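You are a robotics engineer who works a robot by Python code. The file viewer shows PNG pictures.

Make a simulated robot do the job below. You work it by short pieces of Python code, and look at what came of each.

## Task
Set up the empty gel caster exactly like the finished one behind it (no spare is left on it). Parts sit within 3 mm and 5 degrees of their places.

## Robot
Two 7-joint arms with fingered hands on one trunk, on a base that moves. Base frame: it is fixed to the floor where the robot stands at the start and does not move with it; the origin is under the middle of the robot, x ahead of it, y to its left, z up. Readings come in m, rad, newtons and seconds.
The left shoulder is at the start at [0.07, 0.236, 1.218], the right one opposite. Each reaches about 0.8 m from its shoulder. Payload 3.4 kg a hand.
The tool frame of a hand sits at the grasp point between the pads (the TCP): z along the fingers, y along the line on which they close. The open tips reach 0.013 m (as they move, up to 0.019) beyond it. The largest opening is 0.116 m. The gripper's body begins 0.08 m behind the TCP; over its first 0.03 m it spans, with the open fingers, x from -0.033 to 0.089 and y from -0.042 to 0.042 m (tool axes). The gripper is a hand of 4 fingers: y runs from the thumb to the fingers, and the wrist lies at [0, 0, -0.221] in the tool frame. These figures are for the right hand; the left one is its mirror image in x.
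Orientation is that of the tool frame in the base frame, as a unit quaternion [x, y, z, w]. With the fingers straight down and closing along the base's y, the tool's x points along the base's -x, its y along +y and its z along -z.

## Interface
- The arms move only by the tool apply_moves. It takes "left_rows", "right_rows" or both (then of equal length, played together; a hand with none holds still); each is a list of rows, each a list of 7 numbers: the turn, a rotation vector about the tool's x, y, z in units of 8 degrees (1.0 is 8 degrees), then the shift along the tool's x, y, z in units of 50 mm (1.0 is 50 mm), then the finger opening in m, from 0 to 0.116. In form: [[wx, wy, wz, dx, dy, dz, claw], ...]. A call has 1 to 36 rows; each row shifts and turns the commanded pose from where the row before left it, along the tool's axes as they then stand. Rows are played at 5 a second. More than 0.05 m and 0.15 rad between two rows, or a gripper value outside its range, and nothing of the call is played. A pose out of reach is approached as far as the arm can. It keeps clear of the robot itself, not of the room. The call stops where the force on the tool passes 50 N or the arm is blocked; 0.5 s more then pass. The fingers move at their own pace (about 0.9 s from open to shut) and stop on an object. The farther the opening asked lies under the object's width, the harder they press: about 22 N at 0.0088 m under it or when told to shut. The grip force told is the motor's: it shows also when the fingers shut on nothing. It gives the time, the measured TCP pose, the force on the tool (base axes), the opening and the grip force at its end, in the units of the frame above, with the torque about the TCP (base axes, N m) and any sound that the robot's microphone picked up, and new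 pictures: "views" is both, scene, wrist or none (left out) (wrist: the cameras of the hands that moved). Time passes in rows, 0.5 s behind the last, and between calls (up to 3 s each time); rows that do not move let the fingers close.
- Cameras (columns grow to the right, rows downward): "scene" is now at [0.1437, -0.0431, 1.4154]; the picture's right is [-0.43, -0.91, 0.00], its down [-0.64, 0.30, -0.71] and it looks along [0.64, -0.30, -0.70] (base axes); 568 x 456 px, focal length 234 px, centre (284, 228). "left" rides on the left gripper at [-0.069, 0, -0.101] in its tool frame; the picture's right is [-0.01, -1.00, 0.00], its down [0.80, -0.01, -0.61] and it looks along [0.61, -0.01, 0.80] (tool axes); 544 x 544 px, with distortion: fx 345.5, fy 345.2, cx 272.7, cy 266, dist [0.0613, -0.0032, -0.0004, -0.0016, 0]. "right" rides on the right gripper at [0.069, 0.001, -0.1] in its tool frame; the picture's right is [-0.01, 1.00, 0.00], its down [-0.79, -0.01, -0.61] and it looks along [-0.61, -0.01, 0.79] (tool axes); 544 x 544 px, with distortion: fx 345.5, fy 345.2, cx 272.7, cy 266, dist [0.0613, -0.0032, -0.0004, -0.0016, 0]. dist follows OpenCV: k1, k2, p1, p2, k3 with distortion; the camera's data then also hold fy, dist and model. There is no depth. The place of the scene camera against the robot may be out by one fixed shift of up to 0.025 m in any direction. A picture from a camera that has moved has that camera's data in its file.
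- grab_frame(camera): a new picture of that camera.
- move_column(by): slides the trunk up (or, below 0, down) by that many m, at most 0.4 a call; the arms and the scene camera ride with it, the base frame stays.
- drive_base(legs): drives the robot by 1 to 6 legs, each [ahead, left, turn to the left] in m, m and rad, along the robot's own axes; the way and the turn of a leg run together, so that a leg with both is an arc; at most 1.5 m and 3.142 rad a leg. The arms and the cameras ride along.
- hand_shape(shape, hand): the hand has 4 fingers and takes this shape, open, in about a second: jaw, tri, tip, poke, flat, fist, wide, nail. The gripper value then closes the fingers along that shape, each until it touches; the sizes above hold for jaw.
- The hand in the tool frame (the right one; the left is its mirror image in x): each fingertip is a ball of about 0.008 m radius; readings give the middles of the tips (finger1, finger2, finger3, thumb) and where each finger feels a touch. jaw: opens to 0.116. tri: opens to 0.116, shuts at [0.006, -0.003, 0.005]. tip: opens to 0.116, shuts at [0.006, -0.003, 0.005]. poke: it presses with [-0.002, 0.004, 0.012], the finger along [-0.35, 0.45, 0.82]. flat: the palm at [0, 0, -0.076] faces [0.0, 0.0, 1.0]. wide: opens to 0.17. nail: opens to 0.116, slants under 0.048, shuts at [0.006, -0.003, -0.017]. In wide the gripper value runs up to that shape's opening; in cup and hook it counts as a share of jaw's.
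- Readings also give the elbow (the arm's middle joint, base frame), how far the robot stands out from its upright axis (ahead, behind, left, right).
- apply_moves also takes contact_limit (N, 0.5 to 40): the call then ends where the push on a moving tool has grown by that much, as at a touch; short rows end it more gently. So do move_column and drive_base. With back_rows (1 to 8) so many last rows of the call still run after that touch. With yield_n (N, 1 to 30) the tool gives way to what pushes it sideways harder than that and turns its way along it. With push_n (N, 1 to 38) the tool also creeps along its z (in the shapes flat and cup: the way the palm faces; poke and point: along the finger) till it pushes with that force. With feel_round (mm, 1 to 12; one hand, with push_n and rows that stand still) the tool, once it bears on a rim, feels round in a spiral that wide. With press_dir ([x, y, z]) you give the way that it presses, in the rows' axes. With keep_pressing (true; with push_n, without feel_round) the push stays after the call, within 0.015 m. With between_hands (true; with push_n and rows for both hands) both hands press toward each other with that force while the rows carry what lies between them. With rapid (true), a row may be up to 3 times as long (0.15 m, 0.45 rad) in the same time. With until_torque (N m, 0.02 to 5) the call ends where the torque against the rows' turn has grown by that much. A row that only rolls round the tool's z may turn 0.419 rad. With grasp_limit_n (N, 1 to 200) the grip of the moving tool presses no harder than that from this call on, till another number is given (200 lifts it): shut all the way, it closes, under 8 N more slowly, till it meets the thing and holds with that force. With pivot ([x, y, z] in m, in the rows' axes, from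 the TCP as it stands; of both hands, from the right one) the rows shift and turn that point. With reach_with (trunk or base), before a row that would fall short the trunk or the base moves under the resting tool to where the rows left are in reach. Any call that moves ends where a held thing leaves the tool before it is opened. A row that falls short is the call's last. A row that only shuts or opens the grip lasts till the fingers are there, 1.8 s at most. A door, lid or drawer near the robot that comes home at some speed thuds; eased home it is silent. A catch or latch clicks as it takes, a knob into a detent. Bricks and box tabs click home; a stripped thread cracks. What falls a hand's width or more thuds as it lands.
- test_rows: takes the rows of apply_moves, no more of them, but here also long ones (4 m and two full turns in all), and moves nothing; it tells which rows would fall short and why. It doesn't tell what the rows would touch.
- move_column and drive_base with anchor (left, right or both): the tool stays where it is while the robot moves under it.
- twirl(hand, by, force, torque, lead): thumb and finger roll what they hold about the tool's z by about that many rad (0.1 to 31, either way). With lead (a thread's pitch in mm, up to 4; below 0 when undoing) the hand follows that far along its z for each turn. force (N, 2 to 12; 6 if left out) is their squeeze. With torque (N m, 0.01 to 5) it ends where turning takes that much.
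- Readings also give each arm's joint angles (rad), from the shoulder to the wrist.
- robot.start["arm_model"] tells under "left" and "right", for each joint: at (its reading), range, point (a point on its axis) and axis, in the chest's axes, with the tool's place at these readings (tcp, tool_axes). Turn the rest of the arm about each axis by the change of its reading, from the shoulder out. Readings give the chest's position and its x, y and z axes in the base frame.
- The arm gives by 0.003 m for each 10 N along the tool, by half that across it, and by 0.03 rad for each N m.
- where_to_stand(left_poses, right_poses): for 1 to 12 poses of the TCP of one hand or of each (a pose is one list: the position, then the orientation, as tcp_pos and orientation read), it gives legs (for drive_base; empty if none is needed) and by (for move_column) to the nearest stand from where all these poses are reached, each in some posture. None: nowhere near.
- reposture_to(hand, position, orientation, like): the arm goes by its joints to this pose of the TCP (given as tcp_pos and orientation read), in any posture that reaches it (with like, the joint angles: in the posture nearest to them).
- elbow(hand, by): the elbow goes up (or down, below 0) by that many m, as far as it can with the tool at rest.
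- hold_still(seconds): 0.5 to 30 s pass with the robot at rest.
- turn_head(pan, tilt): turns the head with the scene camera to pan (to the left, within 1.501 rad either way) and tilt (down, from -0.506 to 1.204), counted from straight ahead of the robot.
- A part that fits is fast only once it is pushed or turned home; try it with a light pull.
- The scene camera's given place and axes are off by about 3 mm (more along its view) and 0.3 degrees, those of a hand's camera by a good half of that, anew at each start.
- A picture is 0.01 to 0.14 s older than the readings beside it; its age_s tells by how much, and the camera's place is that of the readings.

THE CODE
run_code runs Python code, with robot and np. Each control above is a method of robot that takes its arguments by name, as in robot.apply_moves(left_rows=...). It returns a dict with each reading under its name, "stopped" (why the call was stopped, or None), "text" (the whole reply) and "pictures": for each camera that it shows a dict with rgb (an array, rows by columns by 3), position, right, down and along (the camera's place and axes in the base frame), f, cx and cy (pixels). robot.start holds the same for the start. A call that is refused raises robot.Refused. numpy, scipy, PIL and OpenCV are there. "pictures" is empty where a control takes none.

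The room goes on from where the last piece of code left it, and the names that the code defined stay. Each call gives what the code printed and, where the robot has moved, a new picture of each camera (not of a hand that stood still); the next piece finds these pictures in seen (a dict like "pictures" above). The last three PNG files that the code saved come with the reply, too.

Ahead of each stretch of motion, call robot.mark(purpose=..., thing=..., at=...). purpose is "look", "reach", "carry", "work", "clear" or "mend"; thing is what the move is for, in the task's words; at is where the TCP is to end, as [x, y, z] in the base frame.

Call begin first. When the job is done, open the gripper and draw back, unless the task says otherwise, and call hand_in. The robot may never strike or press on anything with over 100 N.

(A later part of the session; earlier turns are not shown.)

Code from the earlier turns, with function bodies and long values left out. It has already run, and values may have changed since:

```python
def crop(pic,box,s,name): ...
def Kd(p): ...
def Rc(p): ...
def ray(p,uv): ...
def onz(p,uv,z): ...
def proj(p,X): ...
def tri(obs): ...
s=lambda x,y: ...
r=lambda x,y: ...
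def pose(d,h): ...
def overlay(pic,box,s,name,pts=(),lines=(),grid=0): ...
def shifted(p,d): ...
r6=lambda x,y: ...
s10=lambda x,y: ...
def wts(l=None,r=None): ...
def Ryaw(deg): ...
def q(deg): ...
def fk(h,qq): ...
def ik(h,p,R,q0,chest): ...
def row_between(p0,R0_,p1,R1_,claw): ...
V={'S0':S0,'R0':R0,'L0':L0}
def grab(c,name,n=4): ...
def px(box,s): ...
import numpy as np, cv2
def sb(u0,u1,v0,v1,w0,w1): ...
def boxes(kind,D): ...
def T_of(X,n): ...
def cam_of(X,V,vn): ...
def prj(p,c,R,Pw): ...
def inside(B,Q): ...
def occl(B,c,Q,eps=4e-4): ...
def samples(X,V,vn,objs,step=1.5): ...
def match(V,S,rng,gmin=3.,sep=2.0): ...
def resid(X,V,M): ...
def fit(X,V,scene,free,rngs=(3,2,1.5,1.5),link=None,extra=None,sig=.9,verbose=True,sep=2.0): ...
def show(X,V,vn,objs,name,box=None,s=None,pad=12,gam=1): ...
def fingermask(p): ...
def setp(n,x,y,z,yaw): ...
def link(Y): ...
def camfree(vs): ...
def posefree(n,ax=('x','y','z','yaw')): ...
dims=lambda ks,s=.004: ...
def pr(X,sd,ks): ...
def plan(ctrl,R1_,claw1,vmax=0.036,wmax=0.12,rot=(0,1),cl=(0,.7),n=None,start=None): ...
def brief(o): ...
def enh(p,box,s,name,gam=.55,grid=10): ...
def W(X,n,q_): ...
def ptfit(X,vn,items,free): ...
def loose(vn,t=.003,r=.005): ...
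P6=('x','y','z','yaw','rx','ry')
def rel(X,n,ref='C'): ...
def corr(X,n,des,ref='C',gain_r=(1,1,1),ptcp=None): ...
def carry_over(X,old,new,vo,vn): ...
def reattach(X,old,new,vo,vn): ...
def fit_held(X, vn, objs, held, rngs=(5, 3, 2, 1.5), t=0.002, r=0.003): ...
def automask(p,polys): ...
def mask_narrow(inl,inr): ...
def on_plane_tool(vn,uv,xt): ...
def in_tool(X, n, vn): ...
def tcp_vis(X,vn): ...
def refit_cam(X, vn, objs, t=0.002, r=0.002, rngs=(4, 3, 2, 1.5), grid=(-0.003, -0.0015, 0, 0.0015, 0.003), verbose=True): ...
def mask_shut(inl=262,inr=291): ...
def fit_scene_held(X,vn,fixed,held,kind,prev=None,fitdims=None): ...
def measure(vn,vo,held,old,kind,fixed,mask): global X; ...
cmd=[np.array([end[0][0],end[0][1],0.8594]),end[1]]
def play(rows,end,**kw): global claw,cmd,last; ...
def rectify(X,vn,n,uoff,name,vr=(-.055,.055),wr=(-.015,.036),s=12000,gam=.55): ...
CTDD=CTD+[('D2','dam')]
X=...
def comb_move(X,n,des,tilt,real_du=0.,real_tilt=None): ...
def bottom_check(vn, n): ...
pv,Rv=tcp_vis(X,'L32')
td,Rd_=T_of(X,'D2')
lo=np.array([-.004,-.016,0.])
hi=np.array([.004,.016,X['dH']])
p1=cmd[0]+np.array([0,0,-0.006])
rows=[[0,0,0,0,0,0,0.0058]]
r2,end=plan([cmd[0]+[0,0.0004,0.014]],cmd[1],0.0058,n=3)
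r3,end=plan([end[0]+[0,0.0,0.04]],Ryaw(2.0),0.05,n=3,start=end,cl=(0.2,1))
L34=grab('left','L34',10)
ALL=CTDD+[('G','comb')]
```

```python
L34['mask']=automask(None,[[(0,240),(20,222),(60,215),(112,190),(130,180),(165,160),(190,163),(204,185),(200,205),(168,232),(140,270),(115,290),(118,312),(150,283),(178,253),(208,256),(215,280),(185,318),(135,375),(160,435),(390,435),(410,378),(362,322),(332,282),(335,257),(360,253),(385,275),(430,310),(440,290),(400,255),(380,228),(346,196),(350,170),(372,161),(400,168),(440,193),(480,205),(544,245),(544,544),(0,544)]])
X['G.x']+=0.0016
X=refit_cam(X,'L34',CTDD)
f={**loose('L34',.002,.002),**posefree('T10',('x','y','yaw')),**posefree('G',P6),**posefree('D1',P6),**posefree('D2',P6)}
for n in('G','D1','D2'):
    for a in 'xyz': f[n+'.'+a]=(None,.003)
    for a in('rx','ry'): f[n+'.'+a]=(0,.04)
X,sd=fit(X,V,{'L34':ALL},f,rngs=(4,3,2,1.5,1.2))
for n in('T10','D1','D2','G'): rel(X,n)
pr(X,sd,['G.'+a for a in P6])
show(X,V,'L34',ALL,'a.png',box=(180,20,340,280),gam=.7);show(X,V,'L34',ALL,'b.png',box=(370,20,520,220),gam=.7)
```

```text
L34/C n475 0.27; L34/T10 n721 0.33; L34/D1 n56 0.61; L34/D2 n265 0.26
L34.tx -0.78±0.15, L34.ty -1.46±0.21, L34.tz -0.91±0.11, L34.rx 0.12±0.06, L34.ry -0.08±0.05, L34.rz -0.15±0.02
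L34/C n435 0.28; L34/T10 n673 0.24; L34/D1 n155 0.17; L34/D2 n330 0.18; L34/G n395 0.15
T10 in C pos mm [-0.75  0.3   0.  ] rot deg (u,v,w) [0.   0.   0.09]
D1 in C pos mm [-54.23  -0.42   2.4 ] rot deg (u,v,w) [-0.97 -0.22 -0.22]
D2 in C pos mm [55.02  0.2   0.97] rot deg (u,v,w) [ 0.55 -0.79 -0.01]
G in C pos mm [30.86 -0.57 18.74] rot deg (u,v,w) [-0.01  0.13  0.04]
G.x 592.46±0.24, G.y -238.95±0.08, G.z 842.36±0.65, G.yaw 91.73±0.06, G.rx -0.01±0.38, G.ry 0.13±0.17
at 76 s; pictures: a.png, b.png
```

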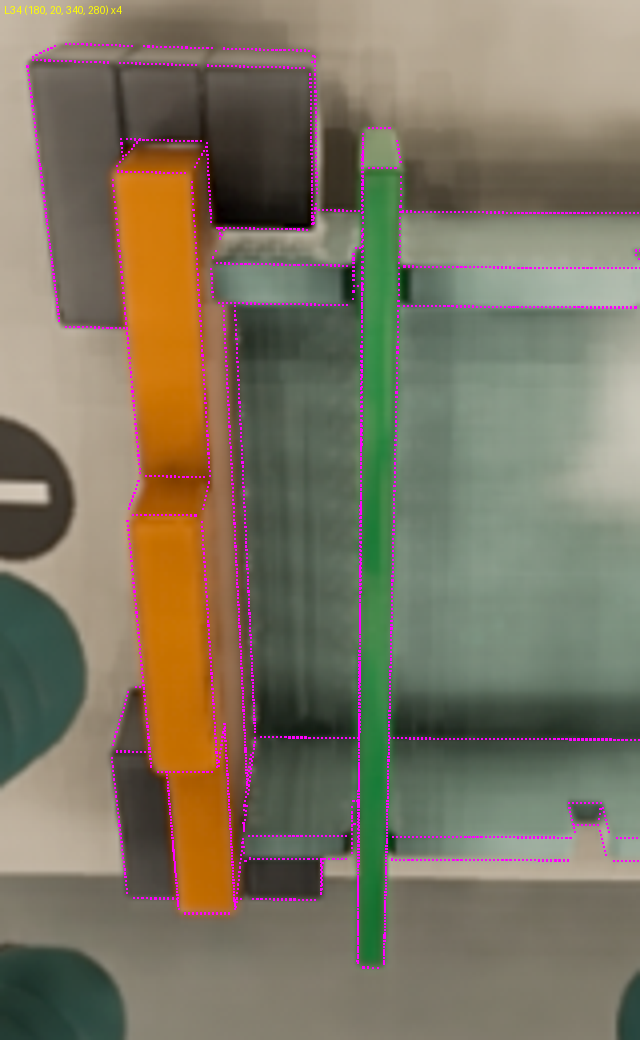

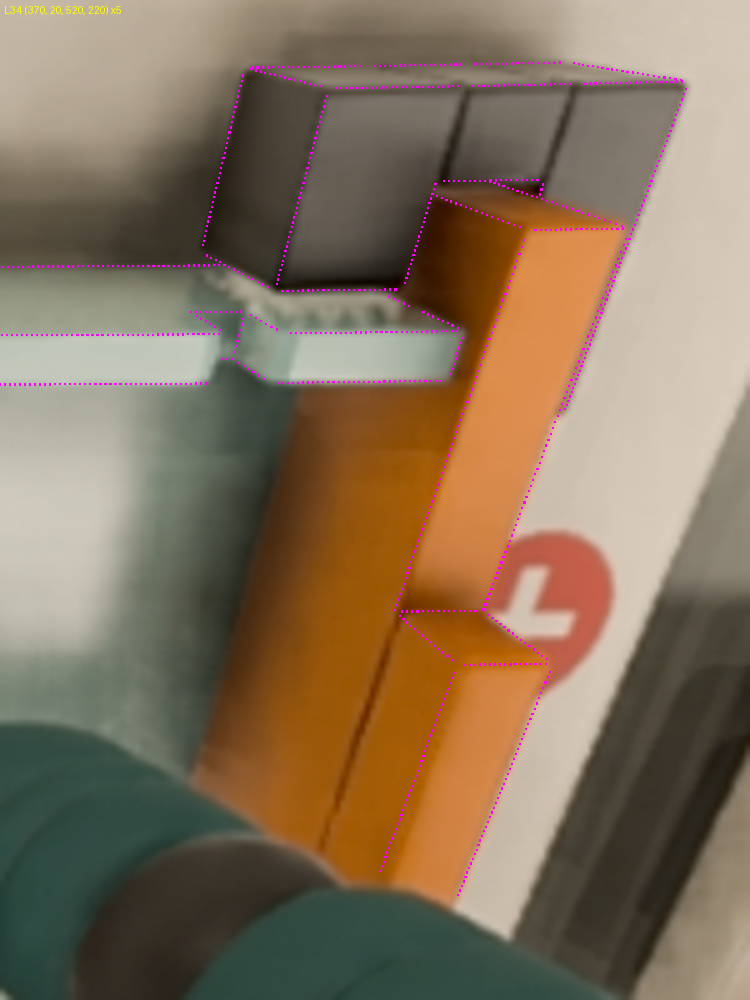

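```python
robot.mark(purpose="clear",thing="gel caster",at=[0.68,-0.2,1.03])
rows,end=plan([cmd[0]+[0.01,0,0.06],(0.68,-0.20,1.03)],Ryaw(2.0),0.116)
o=play(rows,end)
L35=grab('left','L35',10);L35['mask']=fingermask(L35);S35=grab('scene','S35',10)
X=refit_cam(X,'L35',ALL)
views={'L34':ALL,'L35':ALL}
f={**loose('L34',.002,.002),**loose('L35',.002,.002),**posefree('T10',P6)}
for n in('G','D1','D2'):
    f.update(posefree(n,P6))
X,sd=fit(X,V,views,f,rngs=(3,2,1.5,1.2))
for n in('T10','D1','D2','G'): rel(X,n); pr(X,sd,[n+'.z'])
show(X,V,'L35',ALL,'a.png',gam=.7)
enh(L35,(230,130,470,300),5,'b.png',gam=.7,grid=20)
enh(S35,(195,325,445,456),5,'c.png',gam=.8,grid=20)
```

```text
t 77.5 stopped None | tcp [ 0.675  -0.1999  1.0296] cmd [ 0.68 -0.2   1.03] | rot err(deg,base) [-0.23 -0.12  0.06]
  F [0.2, 0.2, 0.3] T [-0.01, 0.04, -0.01] gap 0.1153 grip 0.1 q [1.784, 0.525, -1.634, 2.217, -1.4, 1.491, 0.145] elbow [0.6763, 0.1073, 1.2683]
  left_fingertips: [[-0.019, 0.0662, 0.0043], [0.0197, 0.0656, 0.0058], [0.0188, -0.0656, 0.0043], [-0.0186, -0.0661, 0.0049]]
  left joints allow a turn about the tool's z of: [3.142, -3.84]
  robot x, y, heading: [0.3614, -0.2411, -0.004]
  chest position: [0.3641, -0.2426, 1.2169]
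L35/C n324 0.21; L35/T10 n379 0.32; L35/D1 n156 0.42; L35/D2 n103 0.27; L35/G n183 0.32
L35.tx -0.42±0.39, L35.ty -1.41±0.43, L35.tz -0.13±0.32, L35.rx 0.05±0.08, L35.ry -0.08±0.08, L35.rz -0.10±0.05
L34/C n426 0.22; L34/T10 n639 0.17; L34/D1 n155 0.20; L34/D2 n329 0.19; L34/G n382 0.16; L35/C n316 0.20; L35/T10 n330 0.17; L35/D1 n142 0.17; L35/D2 n101 0.22; L35/G n182 0.25
T10 in C pos mm [-1.15  0.65 -1.08] rot deg (u,v,w) [0.28 0.31 0.17]
T10.z 822.54±0.19
D1 in C pos mm [-56.04   0.29   0.03] rot deg (u,v,w) [-0.29  0.39  0.02]
D1.z 823.66±0.51
D2 in C pos mm [54.92  0.15  0.97] rot deg (u,v,w) [ 0.55 -0.74 -0.01]
D2.z 824.59±0.32
G in C pos mm [30.88 -0.38 17.93] rot deg (u,v,w) [0.17 0.1  0.09]
G.z 841.55±0.54
at 78 s; pictures: scene, left, a.png, b.png, c.png
```

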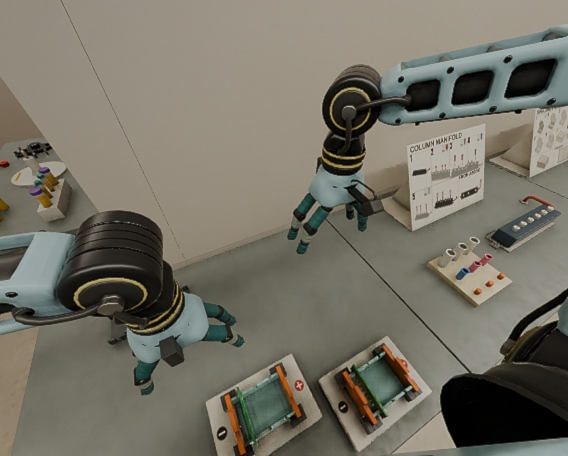

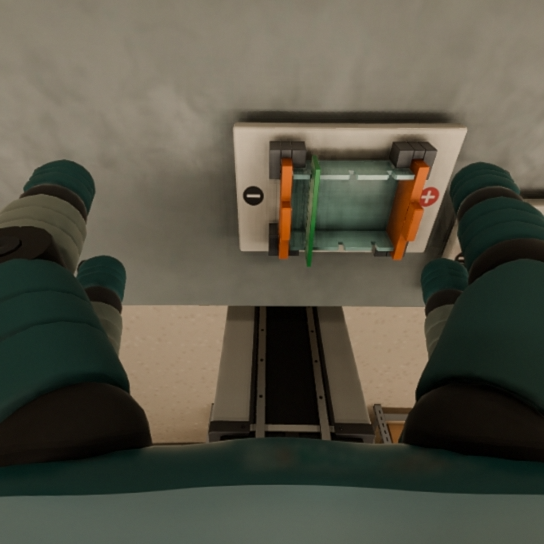

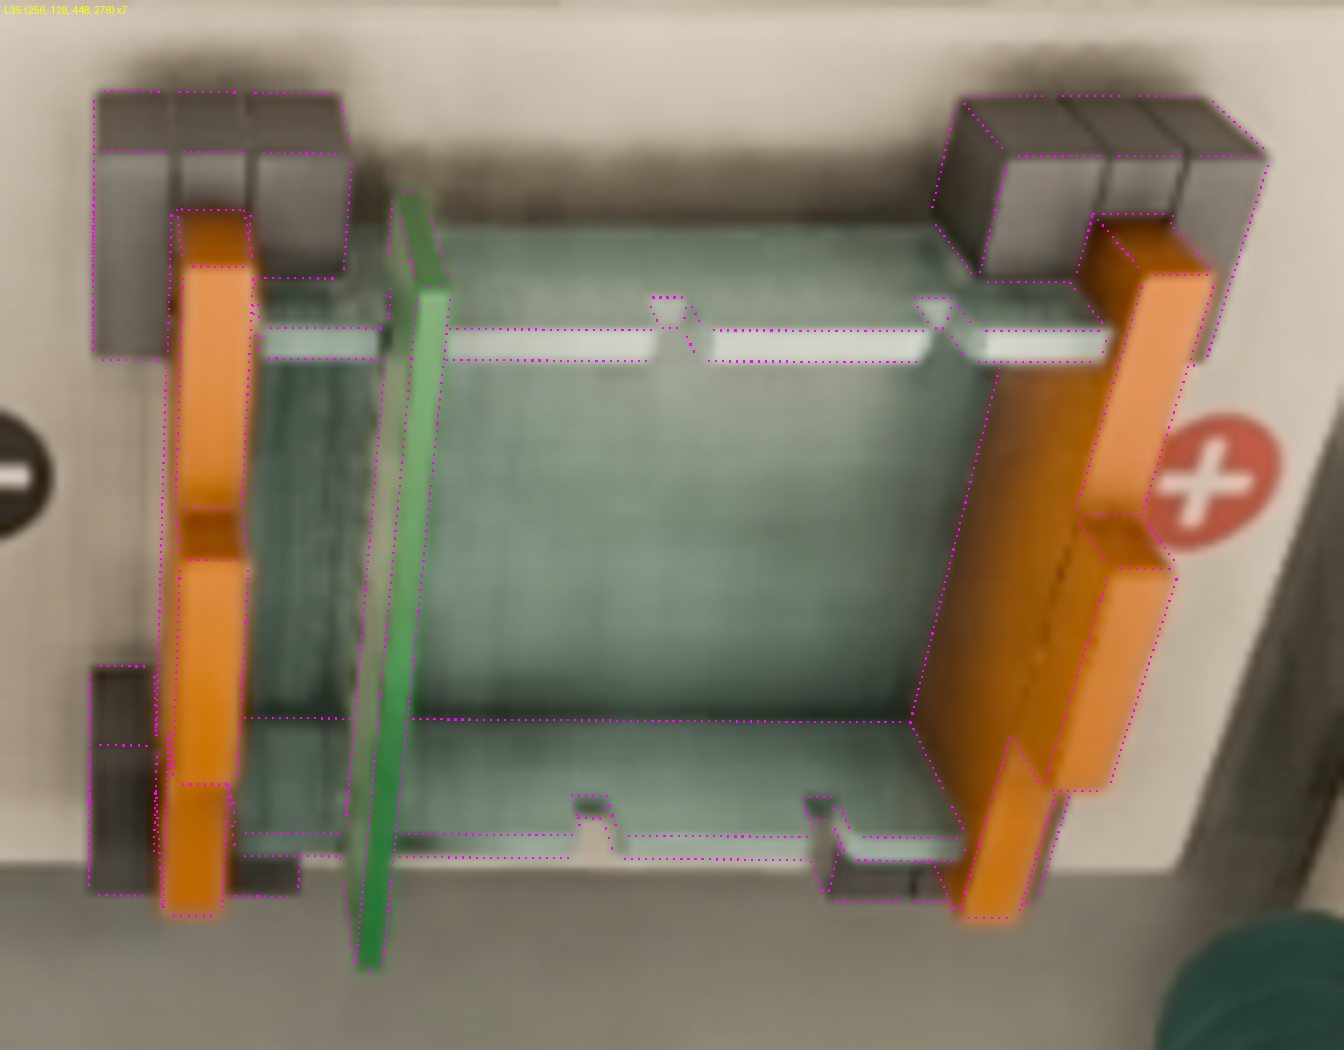

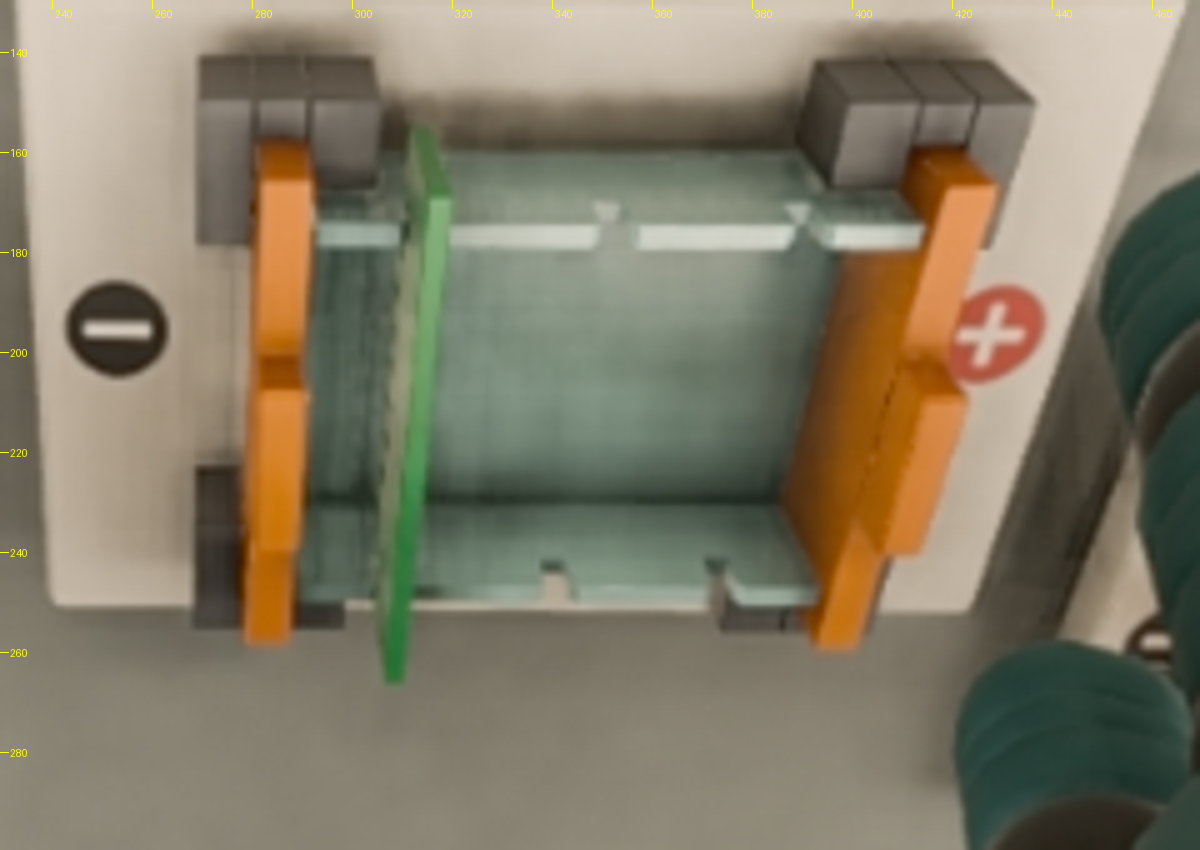

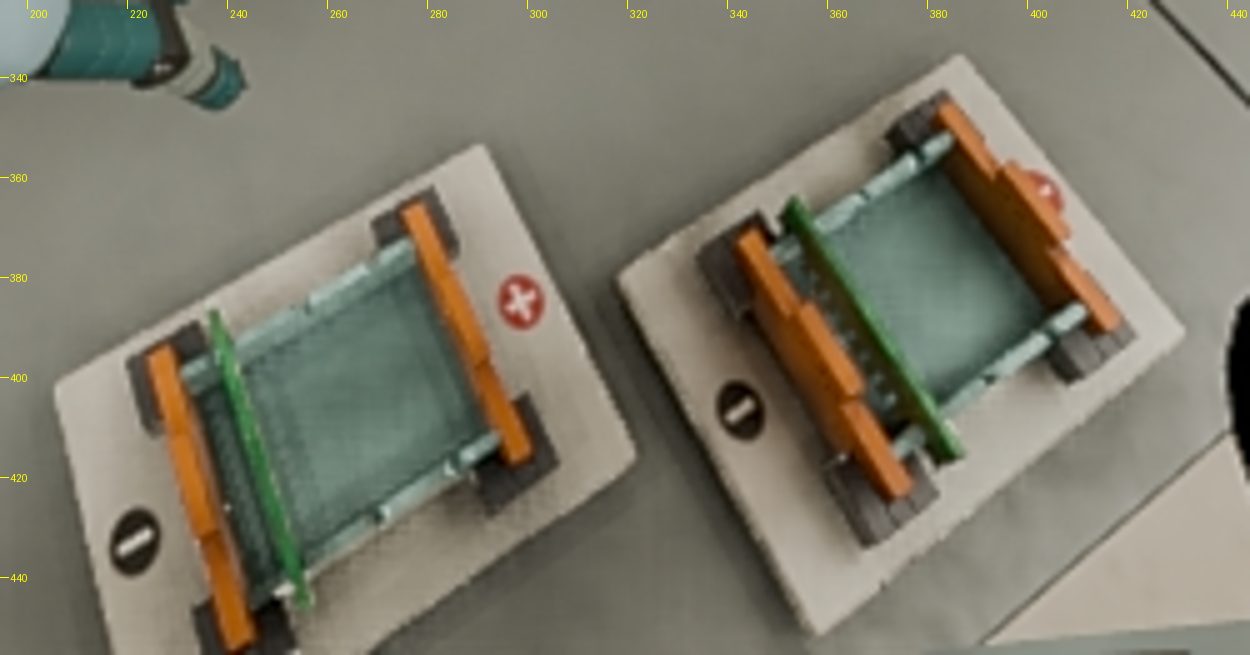

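Request:
hand_in()

```text
Handed in.
```

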